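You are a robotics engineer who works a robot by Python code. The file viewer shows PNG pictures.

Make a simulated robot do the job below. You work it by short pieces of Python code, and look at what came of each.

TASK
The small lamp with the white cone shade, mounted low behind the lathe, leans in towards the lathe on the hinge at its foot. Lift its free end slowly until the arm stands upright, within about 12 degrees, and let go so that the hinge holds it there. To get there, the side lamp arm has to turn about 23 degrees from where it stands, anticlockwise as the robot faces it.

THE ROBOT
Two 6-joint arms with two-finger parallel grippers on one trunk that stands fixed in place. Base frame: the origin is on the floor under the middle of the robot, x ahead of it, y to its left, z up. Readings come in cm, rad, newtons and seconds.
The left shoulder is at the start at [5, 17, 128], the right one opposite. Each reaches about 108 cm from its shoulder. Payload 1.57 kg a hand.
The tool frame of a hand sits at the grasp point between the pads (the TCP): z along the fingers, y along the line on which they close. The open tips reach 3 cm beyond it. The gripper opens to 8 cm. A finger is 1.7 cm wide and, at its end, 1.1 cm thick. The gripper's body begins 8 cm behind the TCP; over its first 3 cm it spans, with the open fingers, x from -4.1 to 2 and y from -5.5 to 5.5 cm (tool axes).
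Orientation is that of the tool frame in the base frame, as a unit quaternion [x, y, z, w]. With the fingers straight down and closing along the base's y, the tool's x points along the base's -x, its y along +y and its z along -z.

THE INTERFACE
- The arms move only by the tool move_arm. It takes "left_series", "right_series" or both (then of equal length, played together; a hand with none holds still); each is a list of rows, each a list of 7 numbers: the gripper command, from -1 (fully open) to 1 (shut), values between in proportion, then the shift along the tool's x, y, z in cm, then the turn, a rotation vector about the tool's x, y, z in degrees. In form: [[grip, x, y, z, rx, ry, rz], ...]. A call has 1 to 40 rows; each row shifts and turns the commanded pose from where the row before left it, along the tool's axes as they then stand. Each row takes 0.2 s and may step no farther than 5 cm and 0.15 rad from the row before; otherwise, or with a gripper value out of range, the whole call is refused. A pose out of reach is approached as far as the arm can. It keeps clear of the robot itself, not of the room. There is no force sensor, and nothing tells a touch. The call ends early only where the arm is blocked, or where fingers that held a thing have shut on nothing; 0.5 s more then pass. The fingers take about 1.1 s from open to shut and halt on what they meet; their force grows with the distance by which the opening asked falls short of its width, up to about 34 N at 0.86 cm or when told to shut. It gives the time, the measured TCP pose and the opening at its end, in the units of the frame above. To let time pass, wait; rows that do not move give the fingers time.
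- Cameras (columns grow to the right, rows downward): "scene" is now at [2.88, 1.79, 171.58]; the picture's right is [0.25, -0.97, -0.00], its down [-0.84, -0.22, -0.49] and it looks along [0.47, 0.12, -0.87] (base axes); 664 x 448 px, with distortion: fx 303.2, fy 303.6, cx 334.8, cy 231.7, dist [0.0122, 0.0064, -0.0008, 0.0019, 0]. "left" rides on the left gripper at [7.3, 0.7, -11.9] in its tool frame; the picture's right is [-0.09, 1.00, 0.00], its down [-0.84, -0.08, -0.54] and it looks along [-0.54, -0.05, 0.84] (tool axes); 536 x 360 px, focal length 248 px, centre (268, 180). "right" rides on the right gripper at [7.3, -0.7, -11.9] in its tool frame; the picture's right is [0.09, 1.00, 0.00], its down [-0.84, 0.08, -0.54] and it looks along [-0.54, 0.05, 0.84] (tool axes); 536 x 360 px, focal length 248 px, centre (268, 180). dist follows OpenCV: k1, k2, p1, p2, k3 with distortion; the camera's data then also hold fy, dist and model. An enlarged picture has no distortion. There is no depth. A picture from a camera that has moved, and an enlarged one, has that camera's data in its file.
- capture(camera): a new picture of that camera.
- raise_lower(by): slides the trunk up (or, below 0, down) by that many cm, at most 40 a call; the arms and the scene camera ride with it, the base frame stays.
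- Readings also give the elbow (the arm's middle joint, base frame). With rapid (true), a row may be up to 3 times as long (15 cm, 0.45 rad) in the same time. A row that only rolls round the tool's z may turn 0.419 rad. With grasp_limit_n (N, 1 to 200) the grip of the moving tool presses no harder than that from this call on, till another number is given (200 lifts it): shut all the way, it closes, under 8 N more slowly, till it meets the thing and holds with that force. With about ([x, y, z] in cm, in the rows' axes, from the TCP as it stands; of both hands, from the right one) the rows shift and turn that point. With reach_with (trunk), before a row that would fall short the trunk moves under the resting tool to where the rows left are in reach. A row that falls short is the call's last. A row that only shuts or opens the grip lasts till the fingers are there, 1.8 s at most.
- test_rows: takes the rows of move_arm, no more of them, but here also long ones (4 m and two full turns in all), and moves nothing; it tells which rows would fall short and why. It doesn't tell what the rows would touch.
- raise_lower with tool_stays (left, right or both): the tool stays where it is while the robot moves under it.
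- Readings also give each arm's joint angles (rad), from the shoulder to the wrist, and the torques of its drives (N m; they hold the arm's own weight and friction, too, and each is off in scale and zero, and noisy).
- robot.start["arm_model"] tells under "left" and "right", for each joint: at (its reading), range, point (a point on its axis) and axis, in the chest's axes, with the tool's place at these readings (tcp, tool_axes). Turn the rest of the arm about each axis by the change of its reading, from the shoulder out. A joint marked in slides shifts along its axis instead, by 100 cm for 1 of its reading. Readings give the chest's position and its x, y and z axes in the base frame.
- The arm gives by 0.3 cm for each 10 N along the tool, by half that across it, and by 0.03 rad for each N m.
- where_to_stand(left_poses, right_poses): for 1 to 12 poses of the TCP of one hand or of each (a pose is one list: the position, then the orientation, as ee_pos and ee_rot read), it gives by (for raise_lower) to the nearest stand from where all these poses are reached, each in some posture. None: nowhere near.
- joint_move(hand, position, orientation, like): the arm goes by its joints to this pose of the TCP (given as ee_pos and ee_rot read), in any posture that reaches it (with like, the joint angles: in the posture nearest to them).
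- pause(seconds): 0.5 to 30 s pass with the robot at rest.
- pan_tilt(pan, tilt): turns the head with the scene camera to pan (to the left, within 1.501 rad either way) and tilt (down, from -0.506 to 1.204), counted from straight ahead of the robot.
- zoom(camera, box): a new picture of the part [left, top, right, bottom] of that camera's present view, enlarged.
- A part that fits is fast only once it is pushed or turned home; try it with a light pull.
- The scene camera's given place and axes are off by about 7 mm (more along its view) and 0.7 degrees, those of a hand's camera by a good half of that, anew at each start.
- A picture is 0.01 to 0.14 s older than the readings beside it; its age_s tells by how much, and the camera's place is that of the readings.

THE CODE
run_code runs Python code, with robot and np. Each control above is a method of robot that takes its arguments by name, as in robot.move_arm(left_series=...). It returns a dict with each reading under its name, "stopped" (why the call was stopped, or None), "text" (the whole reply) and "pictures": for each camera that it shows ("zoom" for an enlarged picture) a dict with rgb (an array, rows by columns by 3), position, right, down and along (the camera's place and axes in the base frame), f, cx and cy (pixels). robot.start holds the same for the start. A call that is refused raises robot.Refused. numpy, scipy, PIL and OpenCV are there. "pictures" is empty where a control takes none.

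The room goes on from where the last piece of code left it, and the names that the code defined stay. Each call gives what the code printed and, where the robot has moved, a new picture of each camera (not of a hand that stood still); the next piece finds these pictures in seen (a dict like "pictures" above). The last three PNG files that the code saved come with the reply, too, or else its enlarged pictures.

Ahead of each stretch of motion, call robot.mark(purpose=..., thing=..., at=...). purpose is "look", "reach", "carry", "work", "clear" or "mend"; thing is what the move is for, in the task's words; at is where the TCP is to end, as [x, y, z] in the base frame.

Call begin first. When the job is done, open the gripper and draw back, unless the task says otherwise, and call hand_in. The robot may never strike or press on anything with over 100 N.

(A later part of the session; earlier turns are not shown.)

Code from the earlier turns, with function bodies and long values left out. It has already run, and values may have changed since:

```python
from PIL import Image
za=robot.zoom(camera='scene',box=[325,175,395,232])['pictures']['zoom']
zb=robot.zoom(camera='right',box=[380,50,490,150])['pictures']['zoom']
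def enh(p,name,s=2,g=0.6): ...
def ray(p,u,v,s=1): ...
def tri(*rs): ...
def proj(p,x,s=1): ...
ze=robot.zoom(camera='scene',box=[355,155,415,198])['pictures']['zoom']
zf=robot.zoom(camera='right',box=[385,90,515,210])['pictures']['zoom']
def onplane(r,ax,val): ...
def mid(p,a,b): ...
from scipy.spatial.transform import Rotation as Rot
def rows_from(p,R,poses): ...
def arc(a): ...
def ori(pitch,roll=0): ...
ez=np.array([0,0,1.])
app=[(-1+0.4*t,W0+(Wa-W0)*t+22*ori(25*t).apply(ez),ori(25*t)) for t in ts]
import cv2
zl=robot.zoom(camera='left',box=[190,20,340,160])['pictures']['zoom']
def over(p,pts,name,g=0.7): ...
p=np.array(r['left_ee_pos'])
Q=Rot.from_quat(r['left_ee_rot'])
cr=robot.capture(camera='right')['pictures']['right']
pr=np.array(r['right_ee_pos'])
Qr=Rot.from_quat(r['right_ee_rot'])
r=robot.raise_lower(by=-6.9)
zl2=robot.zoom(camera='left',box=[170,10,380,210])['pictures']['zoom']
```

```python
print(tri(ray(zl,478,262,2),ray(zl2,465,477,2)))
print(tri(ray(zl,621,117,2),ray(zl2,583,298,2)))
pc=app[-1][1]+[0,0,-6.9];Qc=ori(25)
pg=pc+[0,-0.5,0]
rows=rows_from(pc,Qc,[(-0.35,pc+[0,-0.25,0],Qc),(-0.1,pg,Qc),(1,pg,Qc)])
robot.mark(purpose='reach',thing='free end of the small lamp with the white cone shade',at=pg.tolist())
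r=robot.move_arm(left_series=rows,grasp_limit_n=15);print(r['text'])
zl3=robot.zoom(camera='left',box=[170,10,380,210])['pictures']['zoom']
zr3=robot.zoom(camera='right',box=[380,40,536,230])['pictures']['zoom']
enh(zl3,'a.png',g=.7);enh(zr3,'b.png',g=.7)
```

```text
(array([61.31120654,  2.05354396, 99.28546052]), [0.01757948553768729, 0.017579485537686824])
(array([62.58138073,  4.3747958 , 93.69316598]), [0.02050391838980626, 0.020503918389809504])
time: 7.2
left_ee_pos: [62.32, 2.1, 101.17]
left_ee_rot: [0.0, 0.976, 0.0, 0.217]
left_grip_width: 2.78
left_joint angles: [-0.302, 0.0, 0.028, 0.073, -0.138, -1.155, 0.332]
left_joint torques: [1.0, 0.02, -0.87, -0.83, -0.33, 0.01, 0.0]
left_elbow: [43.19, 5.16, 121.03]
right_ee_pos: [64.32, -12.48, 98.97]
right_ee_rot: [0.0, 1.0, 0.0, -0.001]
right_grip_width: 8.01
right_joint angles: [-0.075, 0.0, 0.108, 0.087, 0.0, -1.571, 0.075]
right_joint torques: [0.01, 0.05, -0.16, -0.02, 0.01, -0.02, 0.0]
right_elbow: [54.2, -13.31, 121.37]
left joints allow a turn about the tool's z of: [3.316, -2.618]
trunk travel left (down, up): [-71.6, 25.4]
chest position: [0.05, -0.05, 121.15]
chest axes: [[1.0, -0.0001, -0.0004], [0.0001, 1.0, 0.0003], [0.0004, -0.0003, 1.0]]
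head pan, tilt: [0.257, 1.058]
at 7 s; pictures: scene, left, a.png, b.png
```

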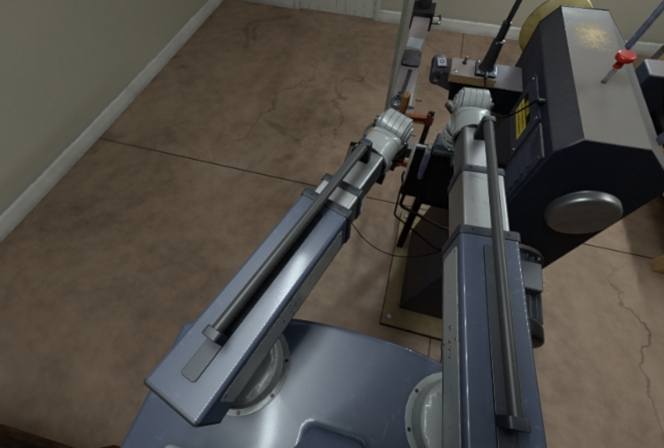

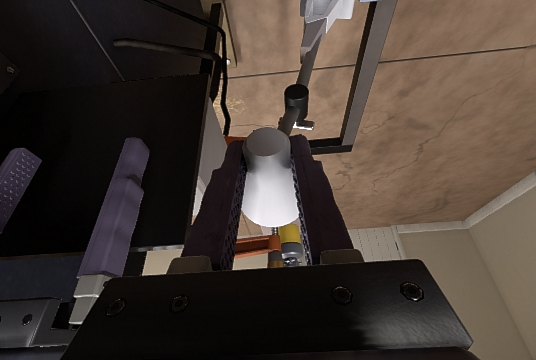

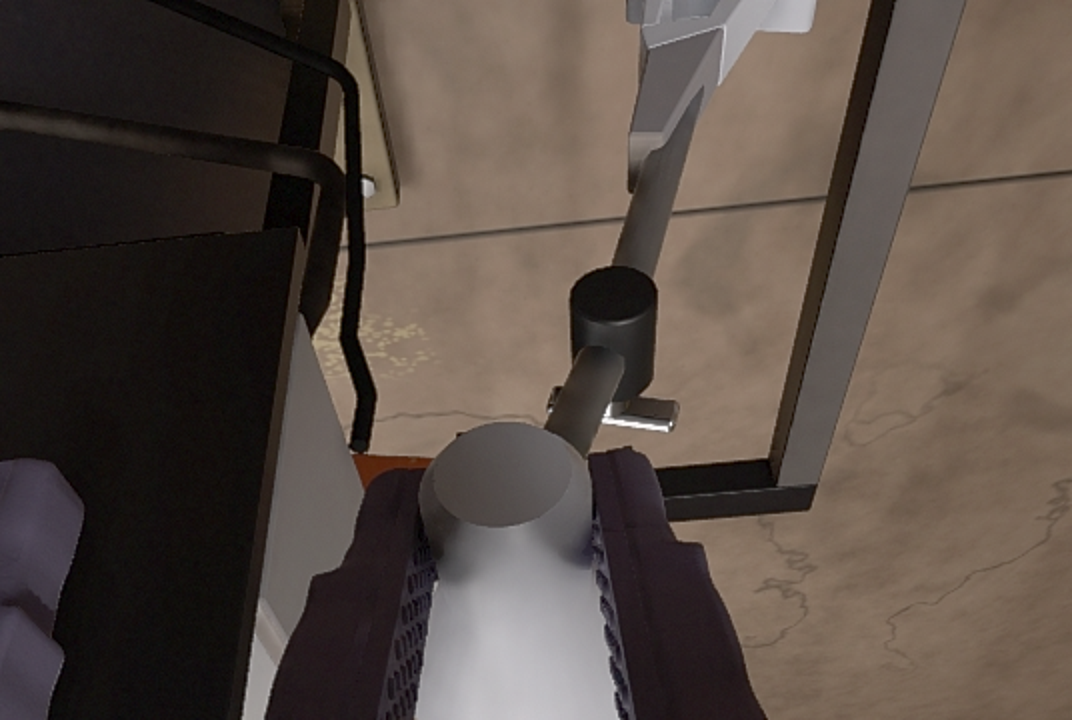

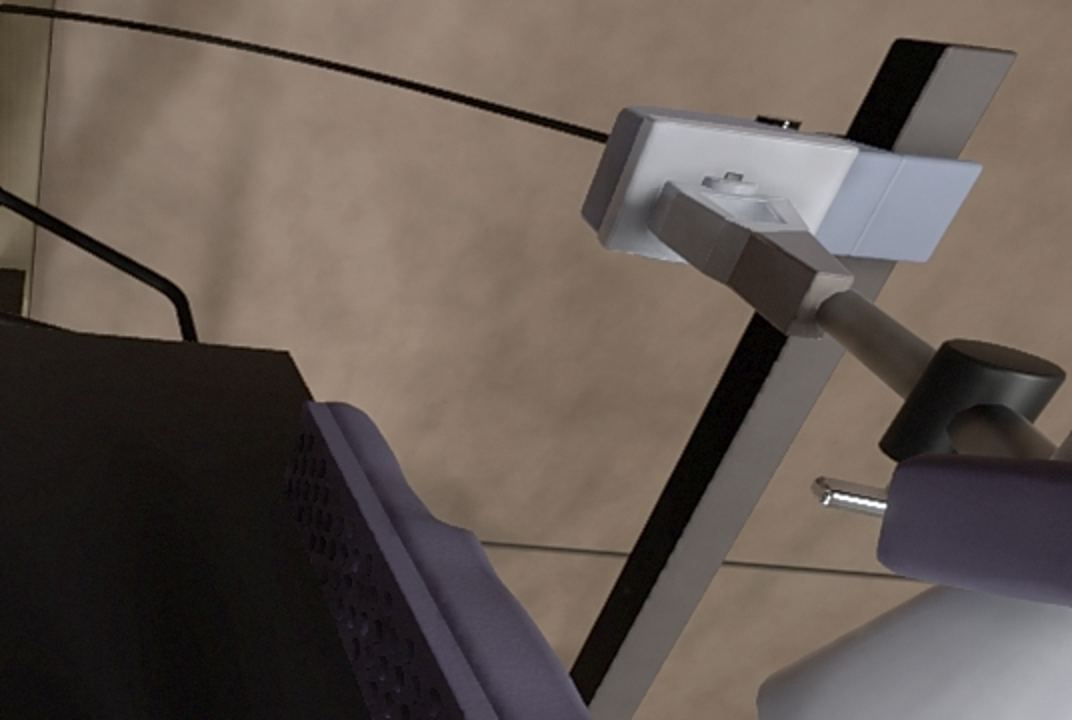

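```python
from scipy.optimize import brentq
D=1.7
S=pg+D*Qc.apply(ez);H=S+[0,10.73,-25.4]
Wz=(pg-22*Qc.apply(ez))[2]
def arcp(a):
    Sa=H+Rot.from_rotvec([-np.radians(a),0,0]).apply(S-H)
    pit=np.degrees(np.arccos((Wz-Sa[2])/(22+D)/np.cos(np.radians(a))))
    Q=ori(pit,a);return Sa-D*Q.apply(ez),Q,pit
for a in (0,4,8,12,16,20,22,23): print(a,arcp(a)[0].round(2),round(arcp(a)[2],1))
allp=[(1,*arcp(a)[:2]) for a in np.linspace(0,22,34)[1:]]
t=robot.test_rows(left_series=rows_from(pg,Qc,allp))['text'];print(t)
if t.startswith('every'):
    robot.mark(purpose='work',thing='side lamp arm',at=arcp(22)[0].tolist())
    r=robot.move_arm(left_series=rows_from(pg,Qc,allp[:12]));print(r['text'])
    zl4=robot.zoom(camera='left',box=[170,10,380,210])['pictures']['zoom']
    zr4=robot.zoom(camera='right',box=[380,40,536,230])['pictures']['zoom']
    enh(zl4,'a.png',g=.7);enh(zr4,'b.png',g=.7)
```

```text
0 [ 62.15   2.15 101.01] 25.0
4 [ 62.06   4.05 101.65] 28.4
8 [ 62.01   5.99 102.17] 30.4
12 [ 61.99   7.97 102.57] 31.3
16 [ 61.99   9.97 102.84] 31.1
20 [ 62.03  11.99 103.  ] 29.7
22 [ 62.06  13.01 103.03] 28.5
23 [ 62.08  13.52 103.03] 27.8
every row is in reach
time: 10.3
left_ee_pos: [62.04, 5.97, 102.2]
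left_ee_rot: [-0.02, 0.962, -0.067, 0.265]
left_grip_width: 2.78
left_joint angles: [-0.182, 0.0, 0.01, 0.054, 0.03, -1.016, 0.211]
left_joint torques: [-0.9, 0.04, -0.36, -0.41, 0.35, 2.34, 0.02]
left_elbow: [40.72, 10.44, 121.21]
right_ee_pos: [64.49, -12.44, 99.04]
right_ee_rot: [-0.001, 1.0, 0.0, -0.001]
right_grip_width: 8.01
right_joint angles: [-0.075, 0.0, 0.108, 0.087, 0.0, -1.571, 0.075]
right_joint torques: [-0.11, 0.04, -0.19, 0.03, 0.01, -0.05, 0.0]
right_elbow: [54.2, -13.31, 121.37]
left joints allow a turn about the tool's z of: [3.142, -2.793]
trunk travel left (down, up): [-71.6, 25.4]
chest position: [0.04, 0.06, 121.0]
chest axes: [[1.0, 0.0001, -0.0012], [-0.0001, 1.0, -0.0002], [0.0012, 0.0002, 1.0]]
head pan, tilt: [0.257, 1.058]
at 10 s; pictures: scene, left, a.png, b.png
```

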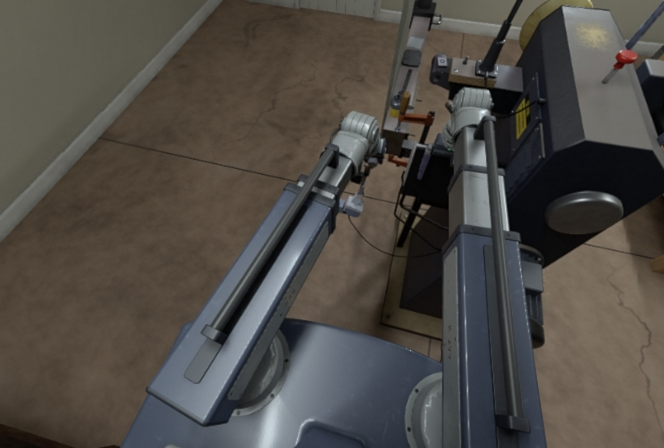

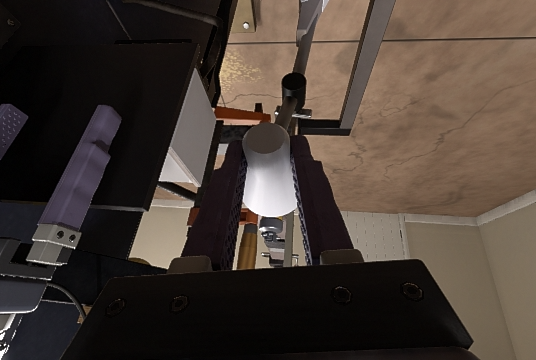

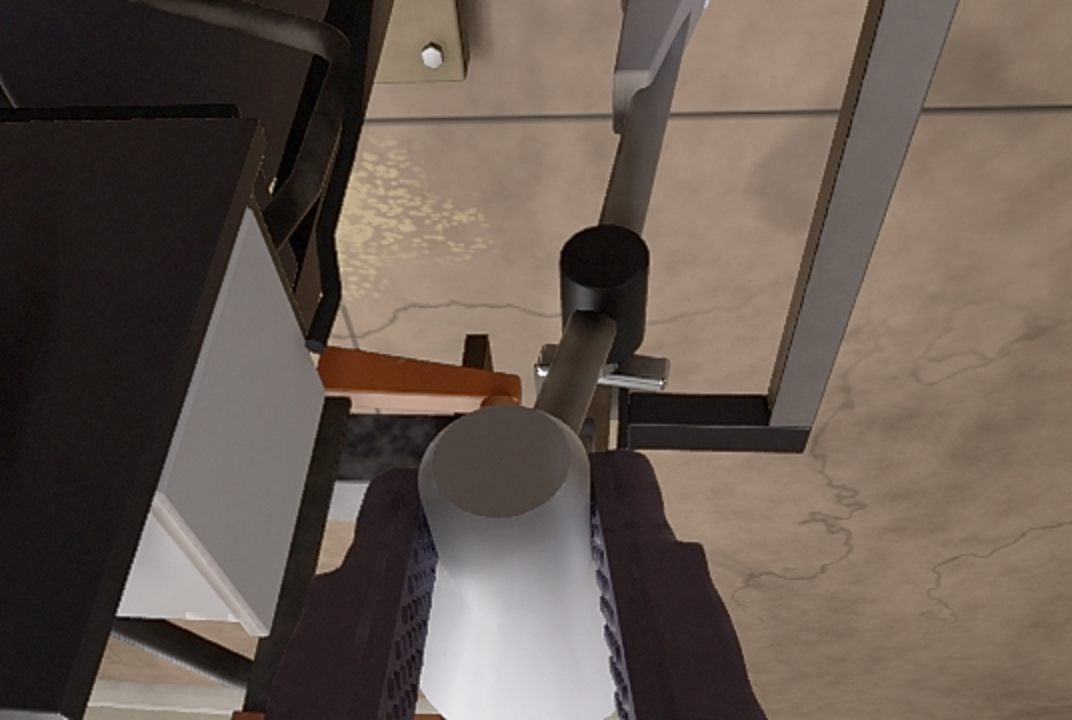

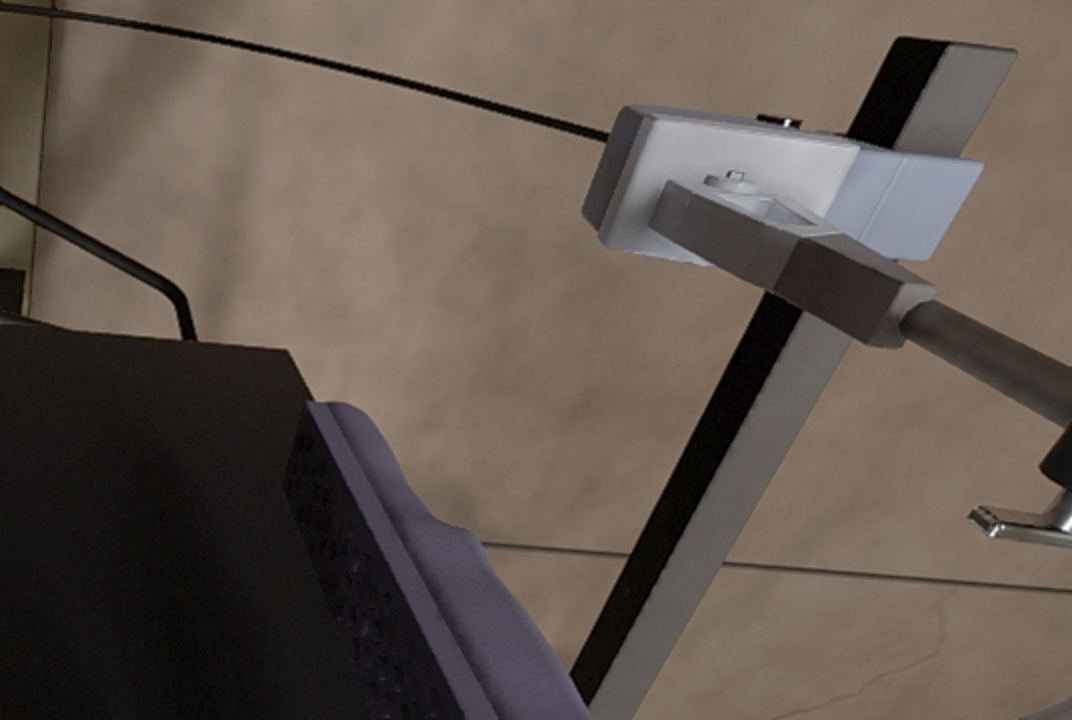

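```python
boss,e=tri(ray(za,578,639,2),ray(zb,416,182,2));print(boss,e)
print(tri(ray(za,578,639,2),ray(zr3,734,176,2)))
def ang(q,h): return np.degrees(np.arctan2(q[1]-h[1],q[2]-h[2])),np.hypot(q[1]-h[1],q[2]-h[2])
print('start: knuckle',ang([0,4.98,93.65],boss),'shade',ang([0,2.65,99.33],boss))
zs4=robot.zoom(camera='scene',box=[325,160,400,225])['pictures']['zoom']
over(zs4,[boss,[60.5,13.38,73.92]],'a.png',g=.6)
for nm,z,c,k in (('before',zl3,(502,474),(613,294)),('now',zl4,(501,460),(604,256))):
    cc=onplane(ray(z,*c,2),0,61.1);kk=onplane(ray(z,*k,2),0,62.35)
    print(nm,cc.round(2),kk.round(2),ang(cc,kk),ang(cc,boss+[0,-.55,0.15]),ang(kk,boss+[0,-.55,0.15]))
```

```text
[61.9228071   9.85101608 77.95624281] [0.08829285336204142, 0.08829285336204505]
(array([62.02554547,  9.91518893, 77.92263954]), [0.001745614820750177, 0.001745614820736714])
start: knuckle (np.float64(-17.243256690282013), np.float64(16.432310017133435)) shade (np.float64(-18.61914600447941), np.float64(22.554204245596424))
[61.92  9.85 77.96] [571. 623.]
[60.5  13.38 73.92] [416. 727.]
before [61.1   2.03 99.39] [62.35  4.31 93.87] (np.float64(-22.45400460837525), np.float64(5.970163188690206)) (np.float64(-18.852905733641453), np.float64(22.49097250871287)) (np.float64(-17.55357492057845), np.float64(16.536849314122918))
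now [ 61.1    5.77 100.3 ] [62.35  7.13 94.51] (np.float64(-13.163054799997619), np.float64(5.939386678836221)) (np.float64(-9.03200355496607), np.float64(22.468202802459874)) (np.float64(-7.5505704963464355), np.float64(16.549778988371028))
at 10 s; pictures: a.png
```

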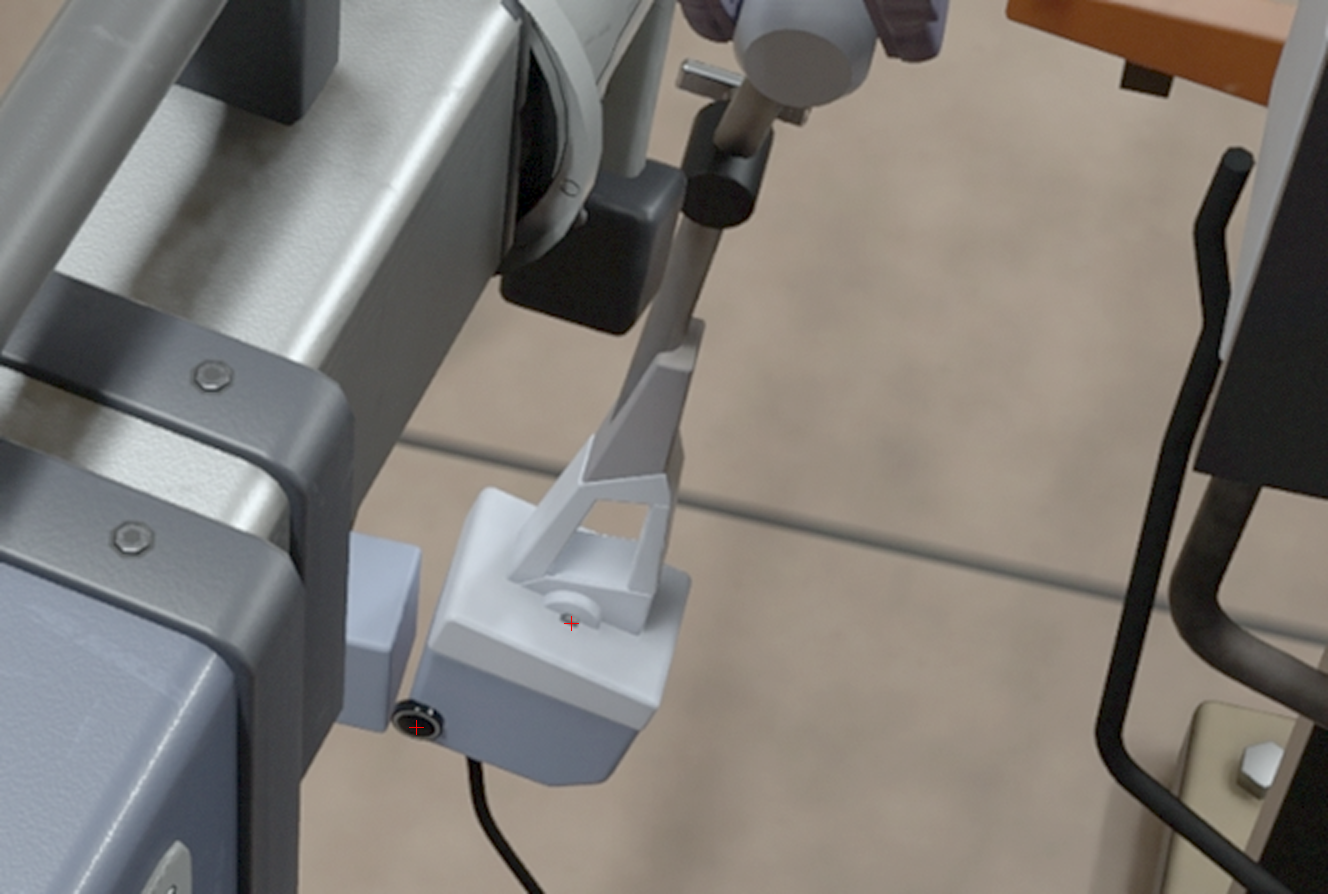

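```python
p1,Q1=allp[11][1],allp[11][2]
H2=np.array([S[0],9.35,78.1]);D2=1.9
S1=p1+D2*Q1.apply(ez)
def arc2(b):
    v=S1-H2;rad=np.array([0,v[1],v[2]])/np.hypot(v[1],v[2])
    v=v-0.15*min(1,b/3)*rad
    Sa=H2+Rot.from_rotvec([-np.radians(b),0,0]).apply(v);a=8+b
    pit=np.degrees(np.arccos((Wz-Sa[2])/(22+D2)/np.cos(np.radians(a))))
    Q=ori(pit,a);return Sa-D2*Q.apply(ez),Q,pit
for b in (0,3,6,9,12.8): print(b,arc2(b)[0].round(2),round(arc2(b)[2],1))
bs=list(np.linspace(0,12,19)[1:])+[12.5,12.8]
p2=[(1,*arc2(b)[:2]) for b in bs]
rows=rows_from(p1,Q1,p2)
t=robot.test_rows(left_series=rows)['text'];print(t)
if t.startswith('every'):
    robot.mark(purpose='work',thing='side lamp arm',at=p2[-1][1].tolist())
    r=robot.move_arm(left_series=rows);print(r['text'])
    zl5=robot.zoom(camera='left',box=[170,10,380,210])['pictures']['zoom']
    zs5=robot.zoom(camera='scene',box=[310,140,410,230])['pictures']['zoom']
    enh(zl5,'a.png',g=.7);enh(zs5,'b.png',g=.7)
```

```text
0 [ 62.01   5.99 102.17] 30.4
3 [ 62.03   7.28 102.18] 29.6
6 [ 62.05   8.54 102.26] 28.9
9 [ 62.09   9.81 102.29] 27.5
12.8 [ 62.18  11.43 102.25] 24.6
every row is in reach
time: 14.6
left_ee_pos: [62.2, 11.53, 102.55]
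left_ee_rot: [-0.039, 0.958, -0.18, 0.218]
left_grip_width: 2.78
left_joint angles: [0.037, 0.0, 0.017, 0.061, 0.387, -1.138, -0.04]
left_joint torques: [0.37, 0.05, -3.31, -3.2, 0.15, -0.74, -0.11]
left_elbow: [42.66, 18.38, 121.2]
right_ee_pos: [64.46, -12.46, 99.06]
right_ee_rot: [0.0, 1.0, 0.0, -0.001]
right_grip_width: 8.01
right_joint angles: [-0.075, 0.0, 0.108, 0.087, 0.0, -1.571, 0.075]
right_joint torques: [0.01, 0.04, -0.18, -0.07, 0.01, -0.02, 0.0]
right_elbow: [54.2, -13.31, 121.37]
left joints allow a turn about the tool's z of: [2.967, -2.967]
trunk travel left (down, up): [-71.6, 25.4]
chest position: [0.01, 0.04, 121.0]
chest axes: [[1.0, 0.0, -0.001], [0.0, 1.0, 0.0], [0.001, 0.0, 1.0]]
head pan, tilt: [0.257, 1.058]
at 15 s; pictures: scene, left, a.png, b.png
```

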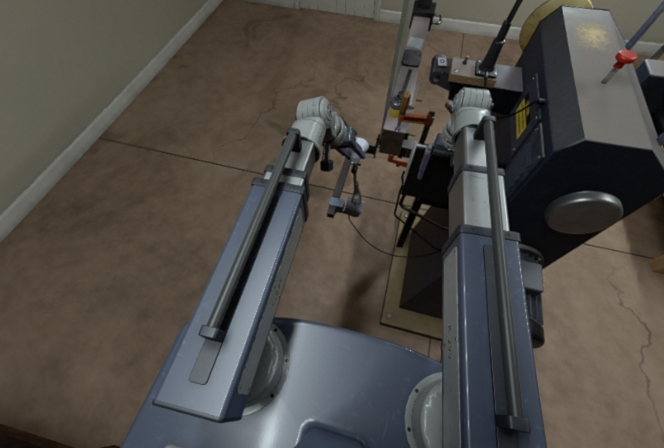

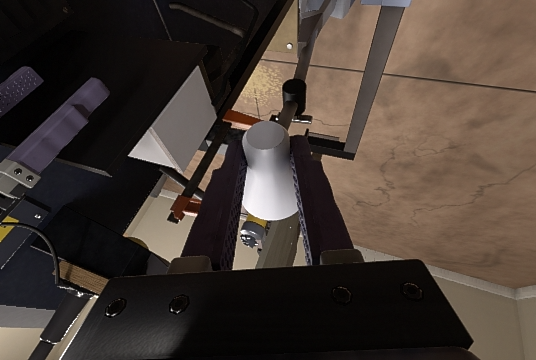

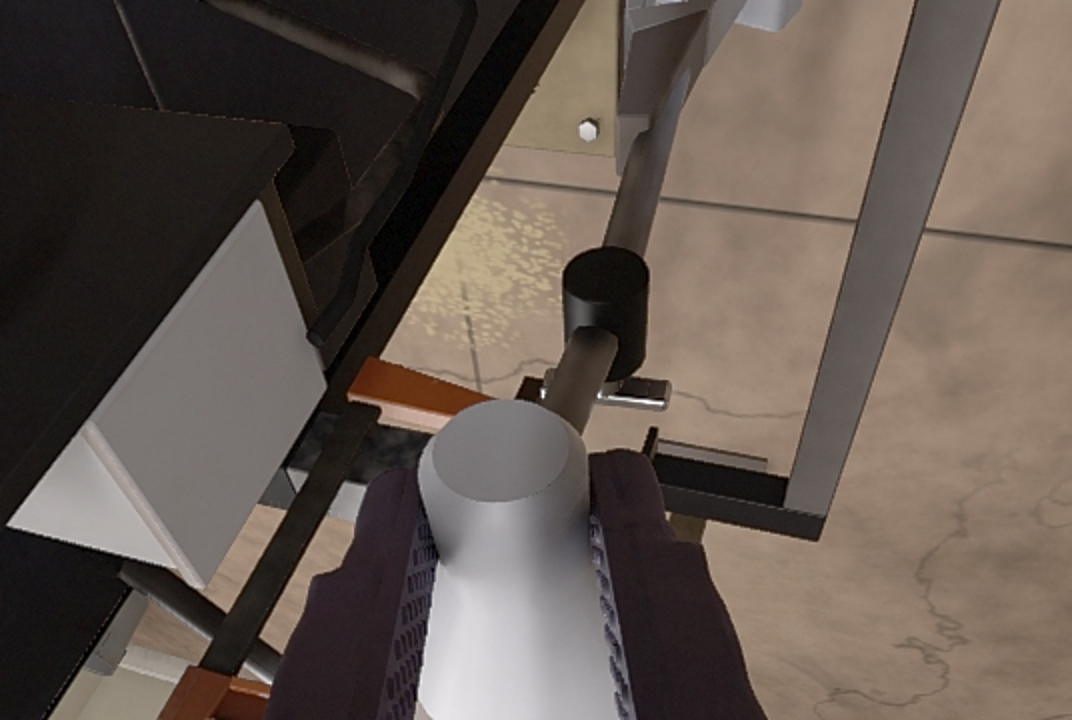

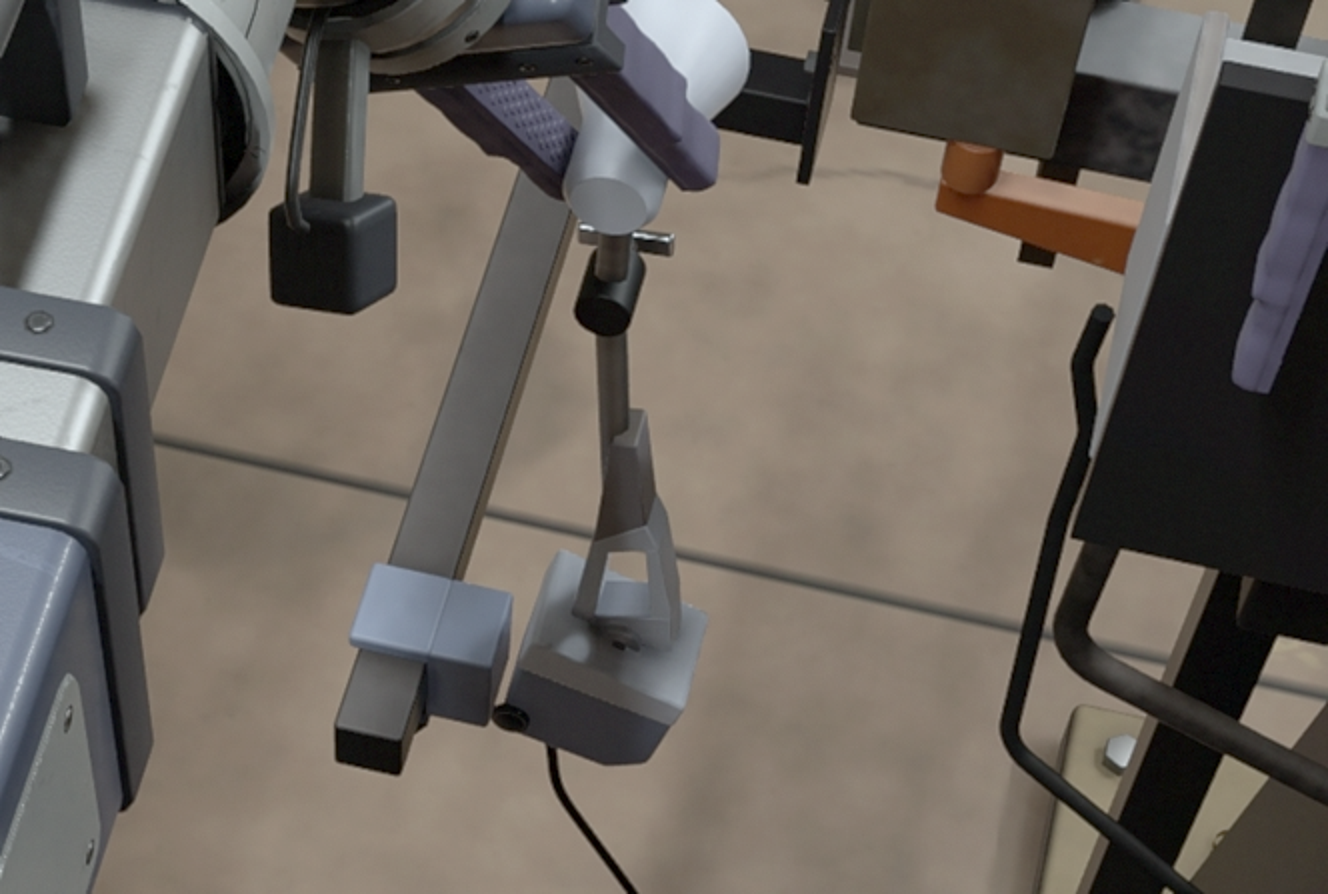

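```python
cc=onplane(ray(zl5,500,450,2),0,61.1);kk=onplane(ray(zl5,606,276,2),0,62.35)
print(cc.round(2),kk.round(2),ang(cc,kk),ang(cc,H2))
c2=onplane(ray(zs5,610,207,2),0,61.0);print(c2.round(2),ang(c2,boss))
turn=ang(c2,boss)[0]+18.62;print('turned',turn)
if abs(turn-23)<4:
    robot.mark(purpose='clear',thing='side lamp arm',at=(p2[-1][1]+[0,0,10]).tolist())
    r=robot.move_arm(left_series=[[-1,0,0,0,0,0,0]]);print(r['left_grip_width'],r['stopped'])
    if r['left_grip_width']>7:
        r=robot.raise_lower(by=10);print(r['text'])
    zs6=robot.zoom(camera='scene',box=[310,145,410,235])['pictures']['zoom']
    zl6=robot.zoom(camera='left',box=[220,0,430,200])['pictures']['zoom']
    enh(zl6,'a.png',g=.7);enh(zs6,'b.png',g=.7)
```

```text
[ 61.1   10.72 100.68] [62.35 10.78 94.76] (np.float64(-0.5886600985788984), np.float64(5.916234617933105)) (np.float64(3.479562156682344), np.float64(22.61838725222452))
[ 61.    11.35 100.57] (np.float64(3.804834714755226), np.float64(22.658866931982036))
turned 22.424834714755228
8.0 None
time: 18.2
left_ee_pos: [62.12, 11.49, 112.44]
left_ee_rot: [-0.039, 0.961, -0.176, 0.21]
left_grip_width: 8.0
left_joint angles: [0.033, 0.0, 0.017, 0.061, 0.377, -1.154, -0.033]
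left_joint torques: [0.14, 0.02, -0.19, -0.27, 0.34, 0.48, -0.02]
left_elbow: [42.89, 18.22, 131.0]
right_ee_pos: [64.48, -12.47, 108.93]
right_ee_rot: [0.0, 1.0, 0.0, -0.001]
right_grip_width: 8.01
right_joint angles: [-0.075, 0.0, 0.108, 0.086, 0.0, -1.571, 0.075]
right_joint torques: [-0.1, 0.04, -0.51, -0.01, 0.01, -0.04, 0.0]
right_elbow: [54.08, -13.57, 130.95]
trunk travel left (down, up): [-81.6, 15.4]
chest position: [0.08, 0.0, 131.0]
chest axes: [[1.0, 0.0, -0.0005], [0.0, 1.0, -0.0001], [0.0005, 0.0001, 1.0]]
head pan, tilt: [0.257, 1.058]
at 18 s; pictures: scene, right, left, a.png, b.png
```

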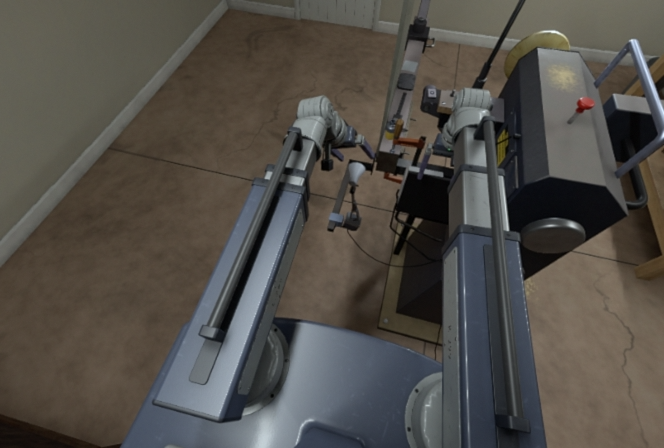

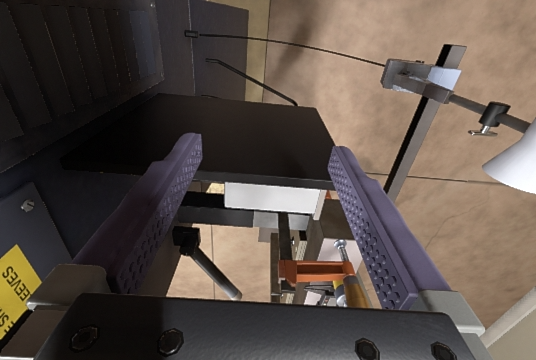

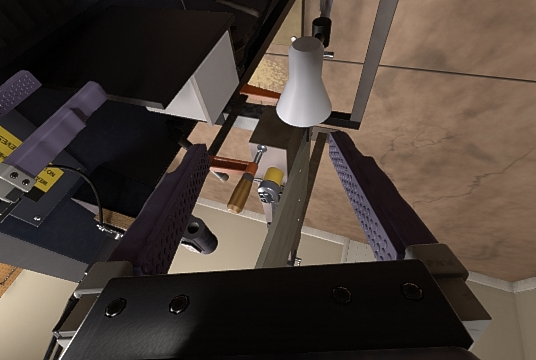

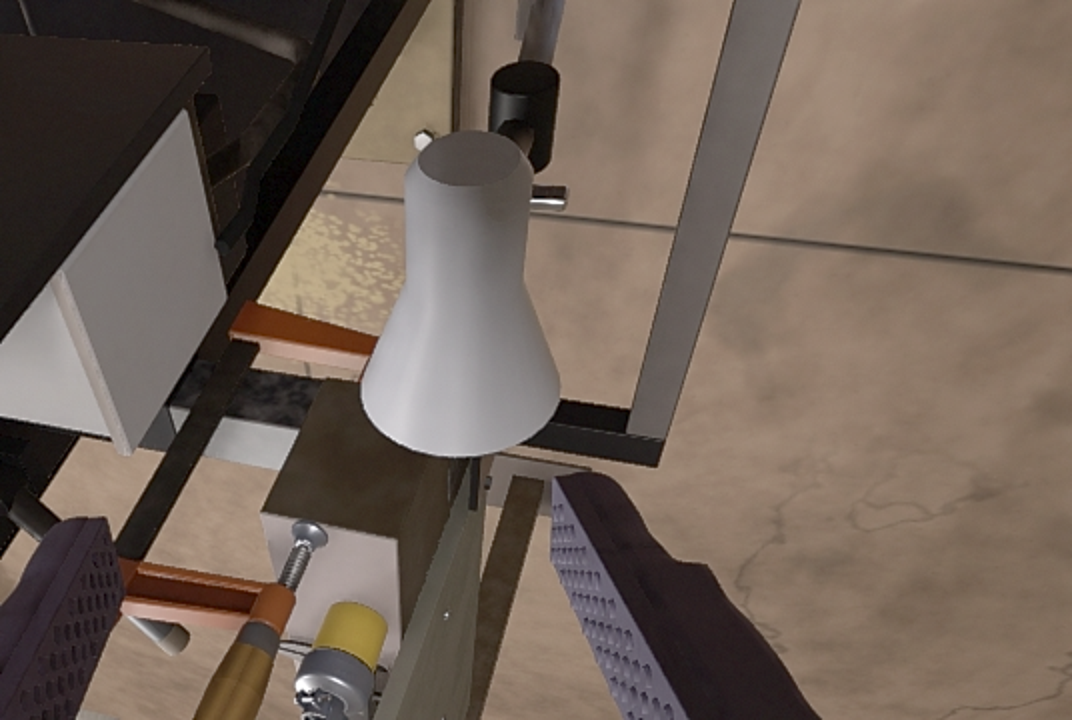

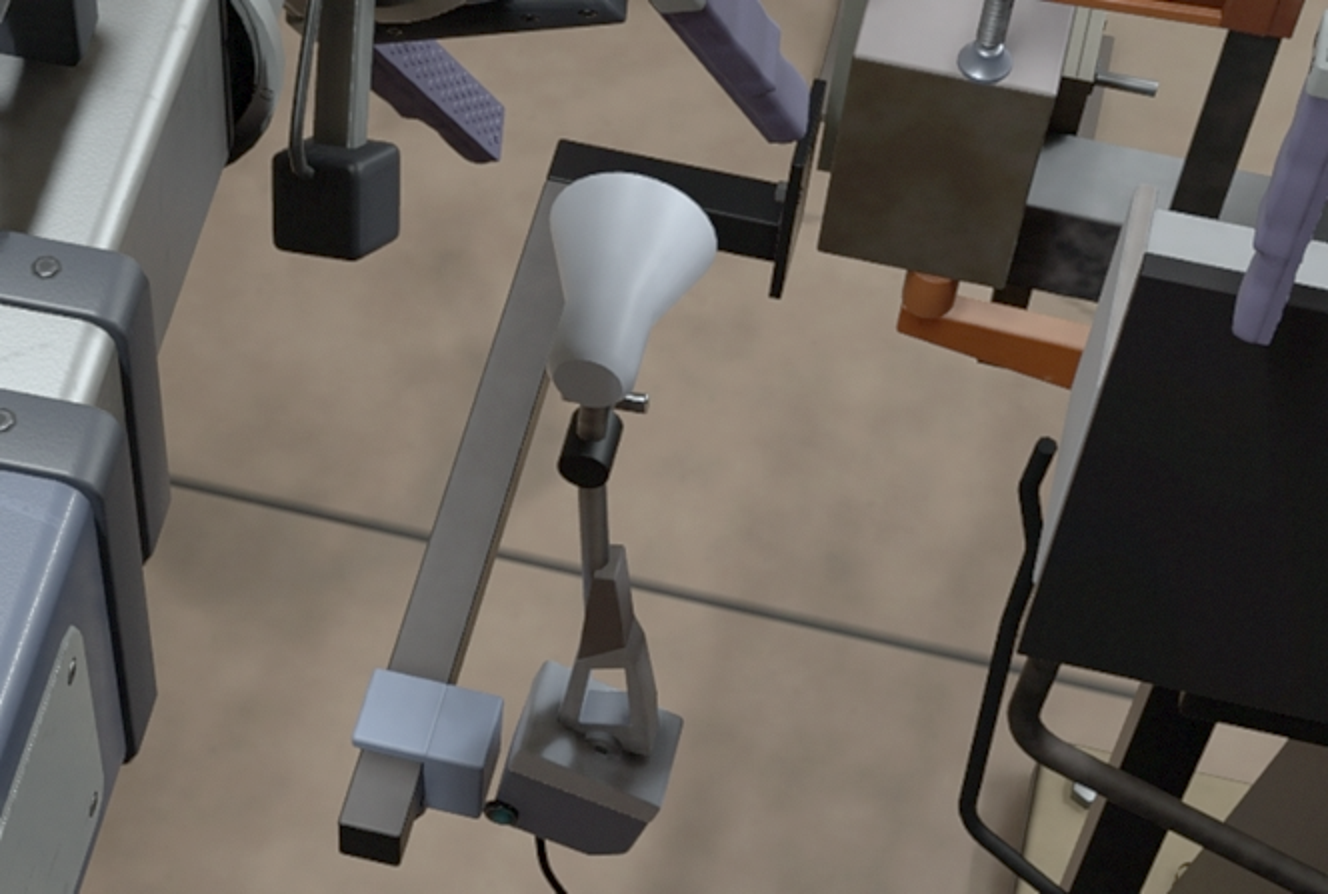

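```python
c3=onplane(ray(zs6,586,384,2),0,61.0);print('turned',ang(c3,boss)[0]+18.62)
robot.pause(seconds=2)
zs7=robot.zoom(camera='scene',box=[310,145,410,235])['pictures']['zoom']
tpl=zs6['rgb'][85:245,270:362]
m=cv2.matchTemplate(zs7['rgb'],tpl,cv2.TM_CCOEFF_NORMED);print(cv2.minMaxLoc(m)[1::2],'expected (270,85)')
over(zs7,[[63.3,c3[1],z] for z in (82,86,90,94,98)],'a.png')
```

```text
turned 22.928168300055916
(0.9994703531265259, (270, 85)) expected (270,85)
[63.3  11.54 82.  ] [575. 651.]
[63.3  11.54 86.  ] [581. 589.]
[63.3  11.54 90.  ] [586. 522.]
[63.3  11.54 94.  ] [592. 451.]
[63.3  11.54 98.  ] [599. 376.]
at 20 s; pictures: scene, a.png
```

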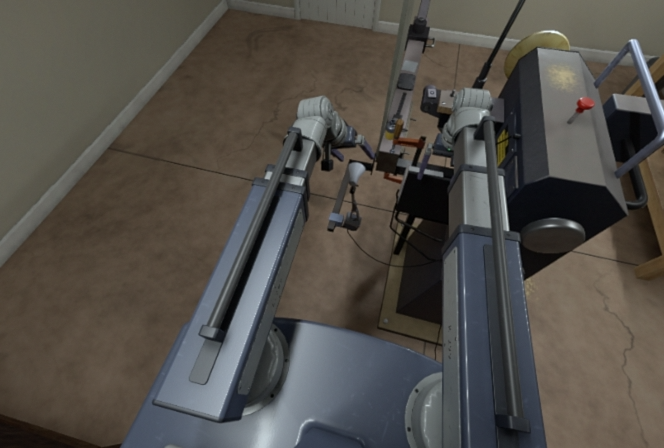

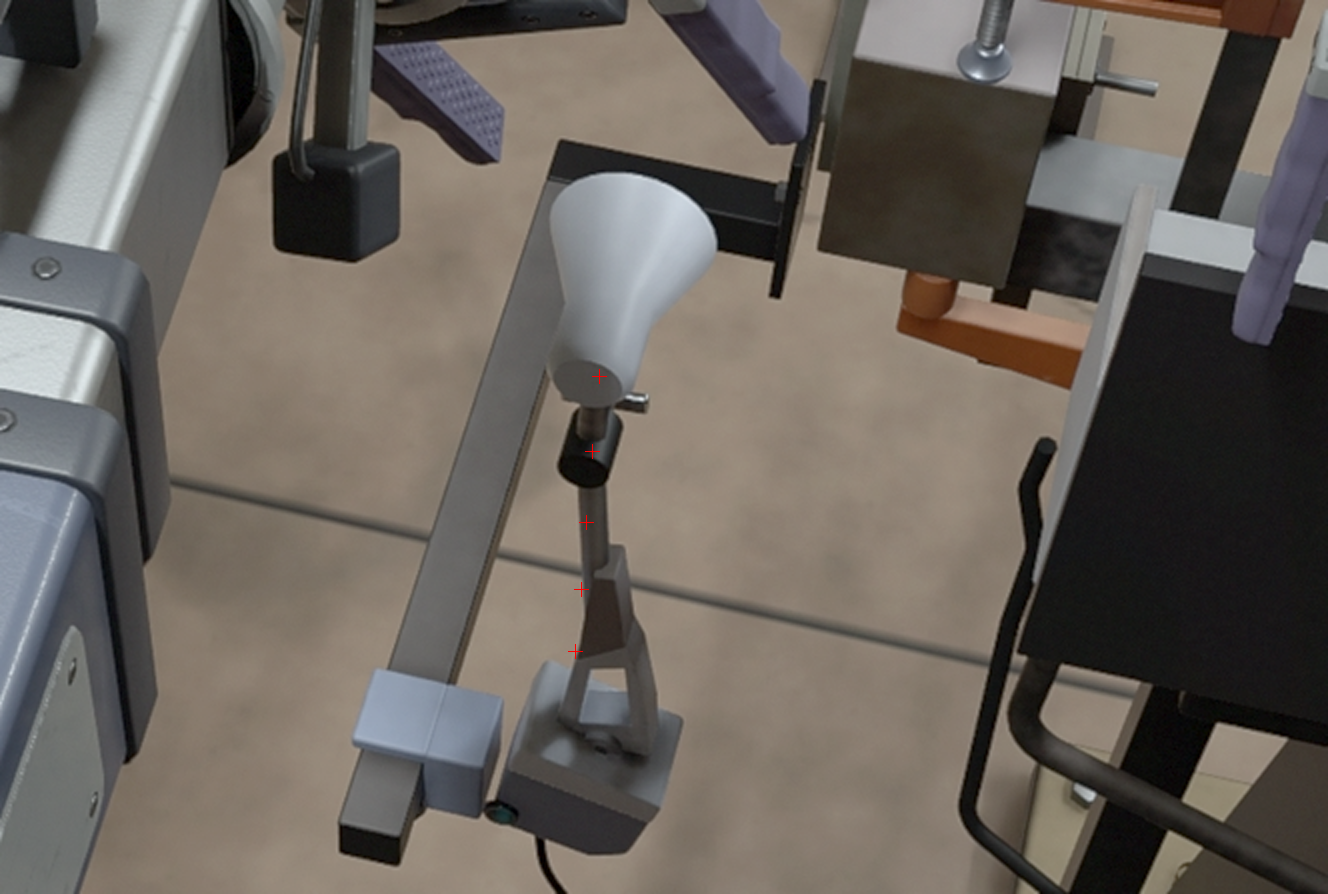

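```python
zp=robot.zoom(camera='scene',box=[330,212,365,236])['pictures']['zoom']
zq=robot.zoom(camera='scene',box=[390,75,560,245])['pictures']['zoom']
enh(zp,'a.png',s=1);enh(zq,'b.png')
```

```text
at 20 s; pictures: a.png, b.png
```

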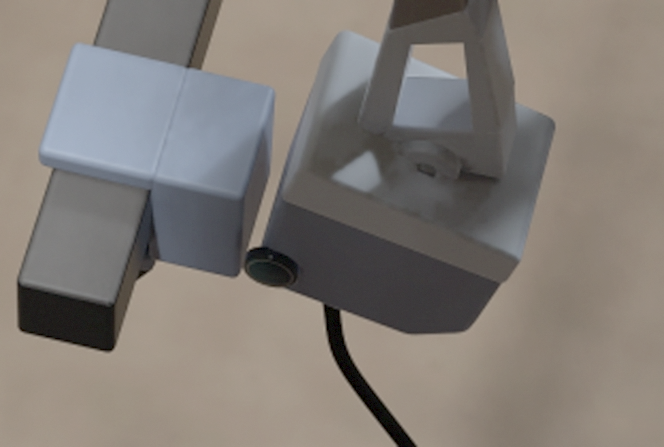

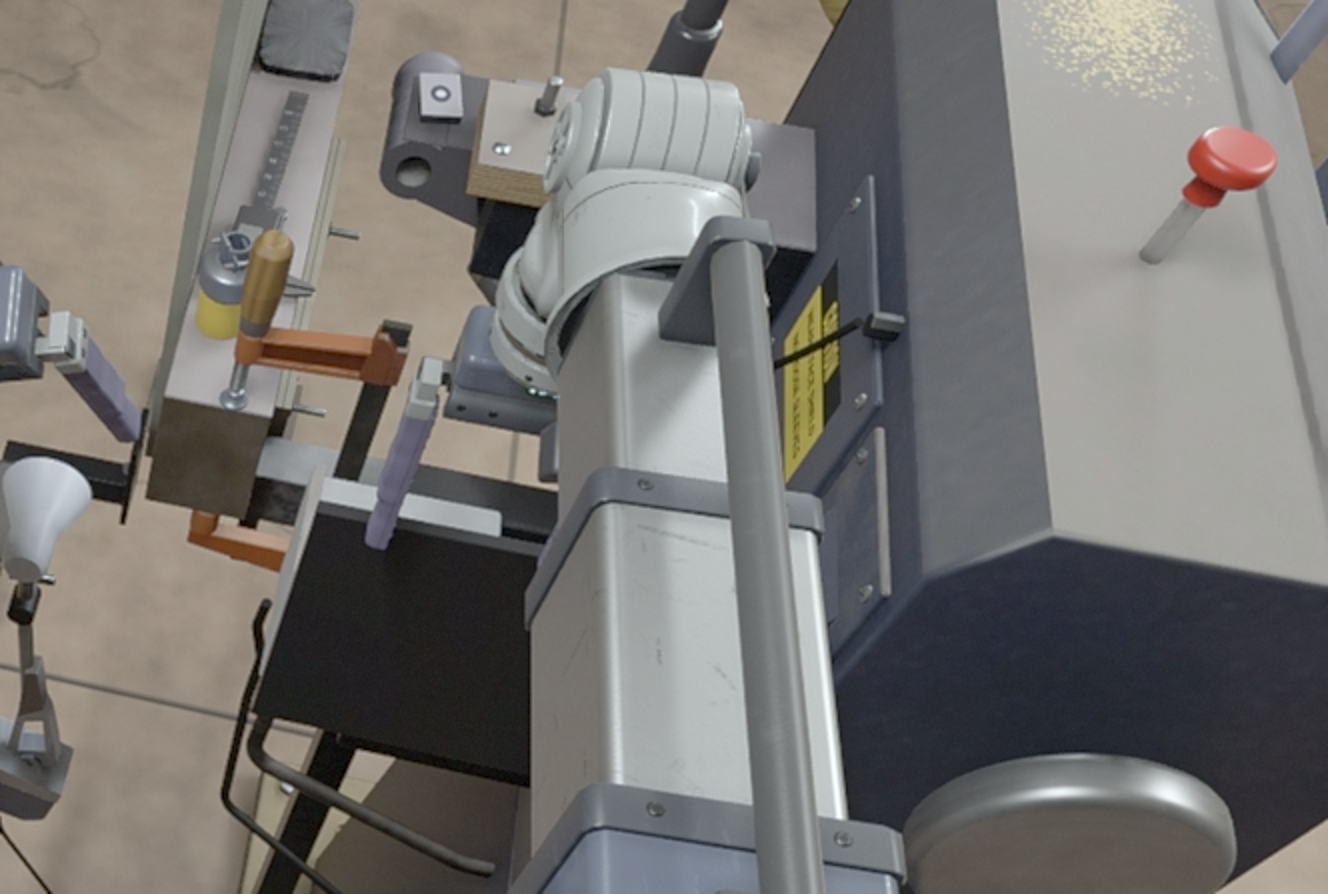

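Request:
hand_in()

```text
Handed in.
```

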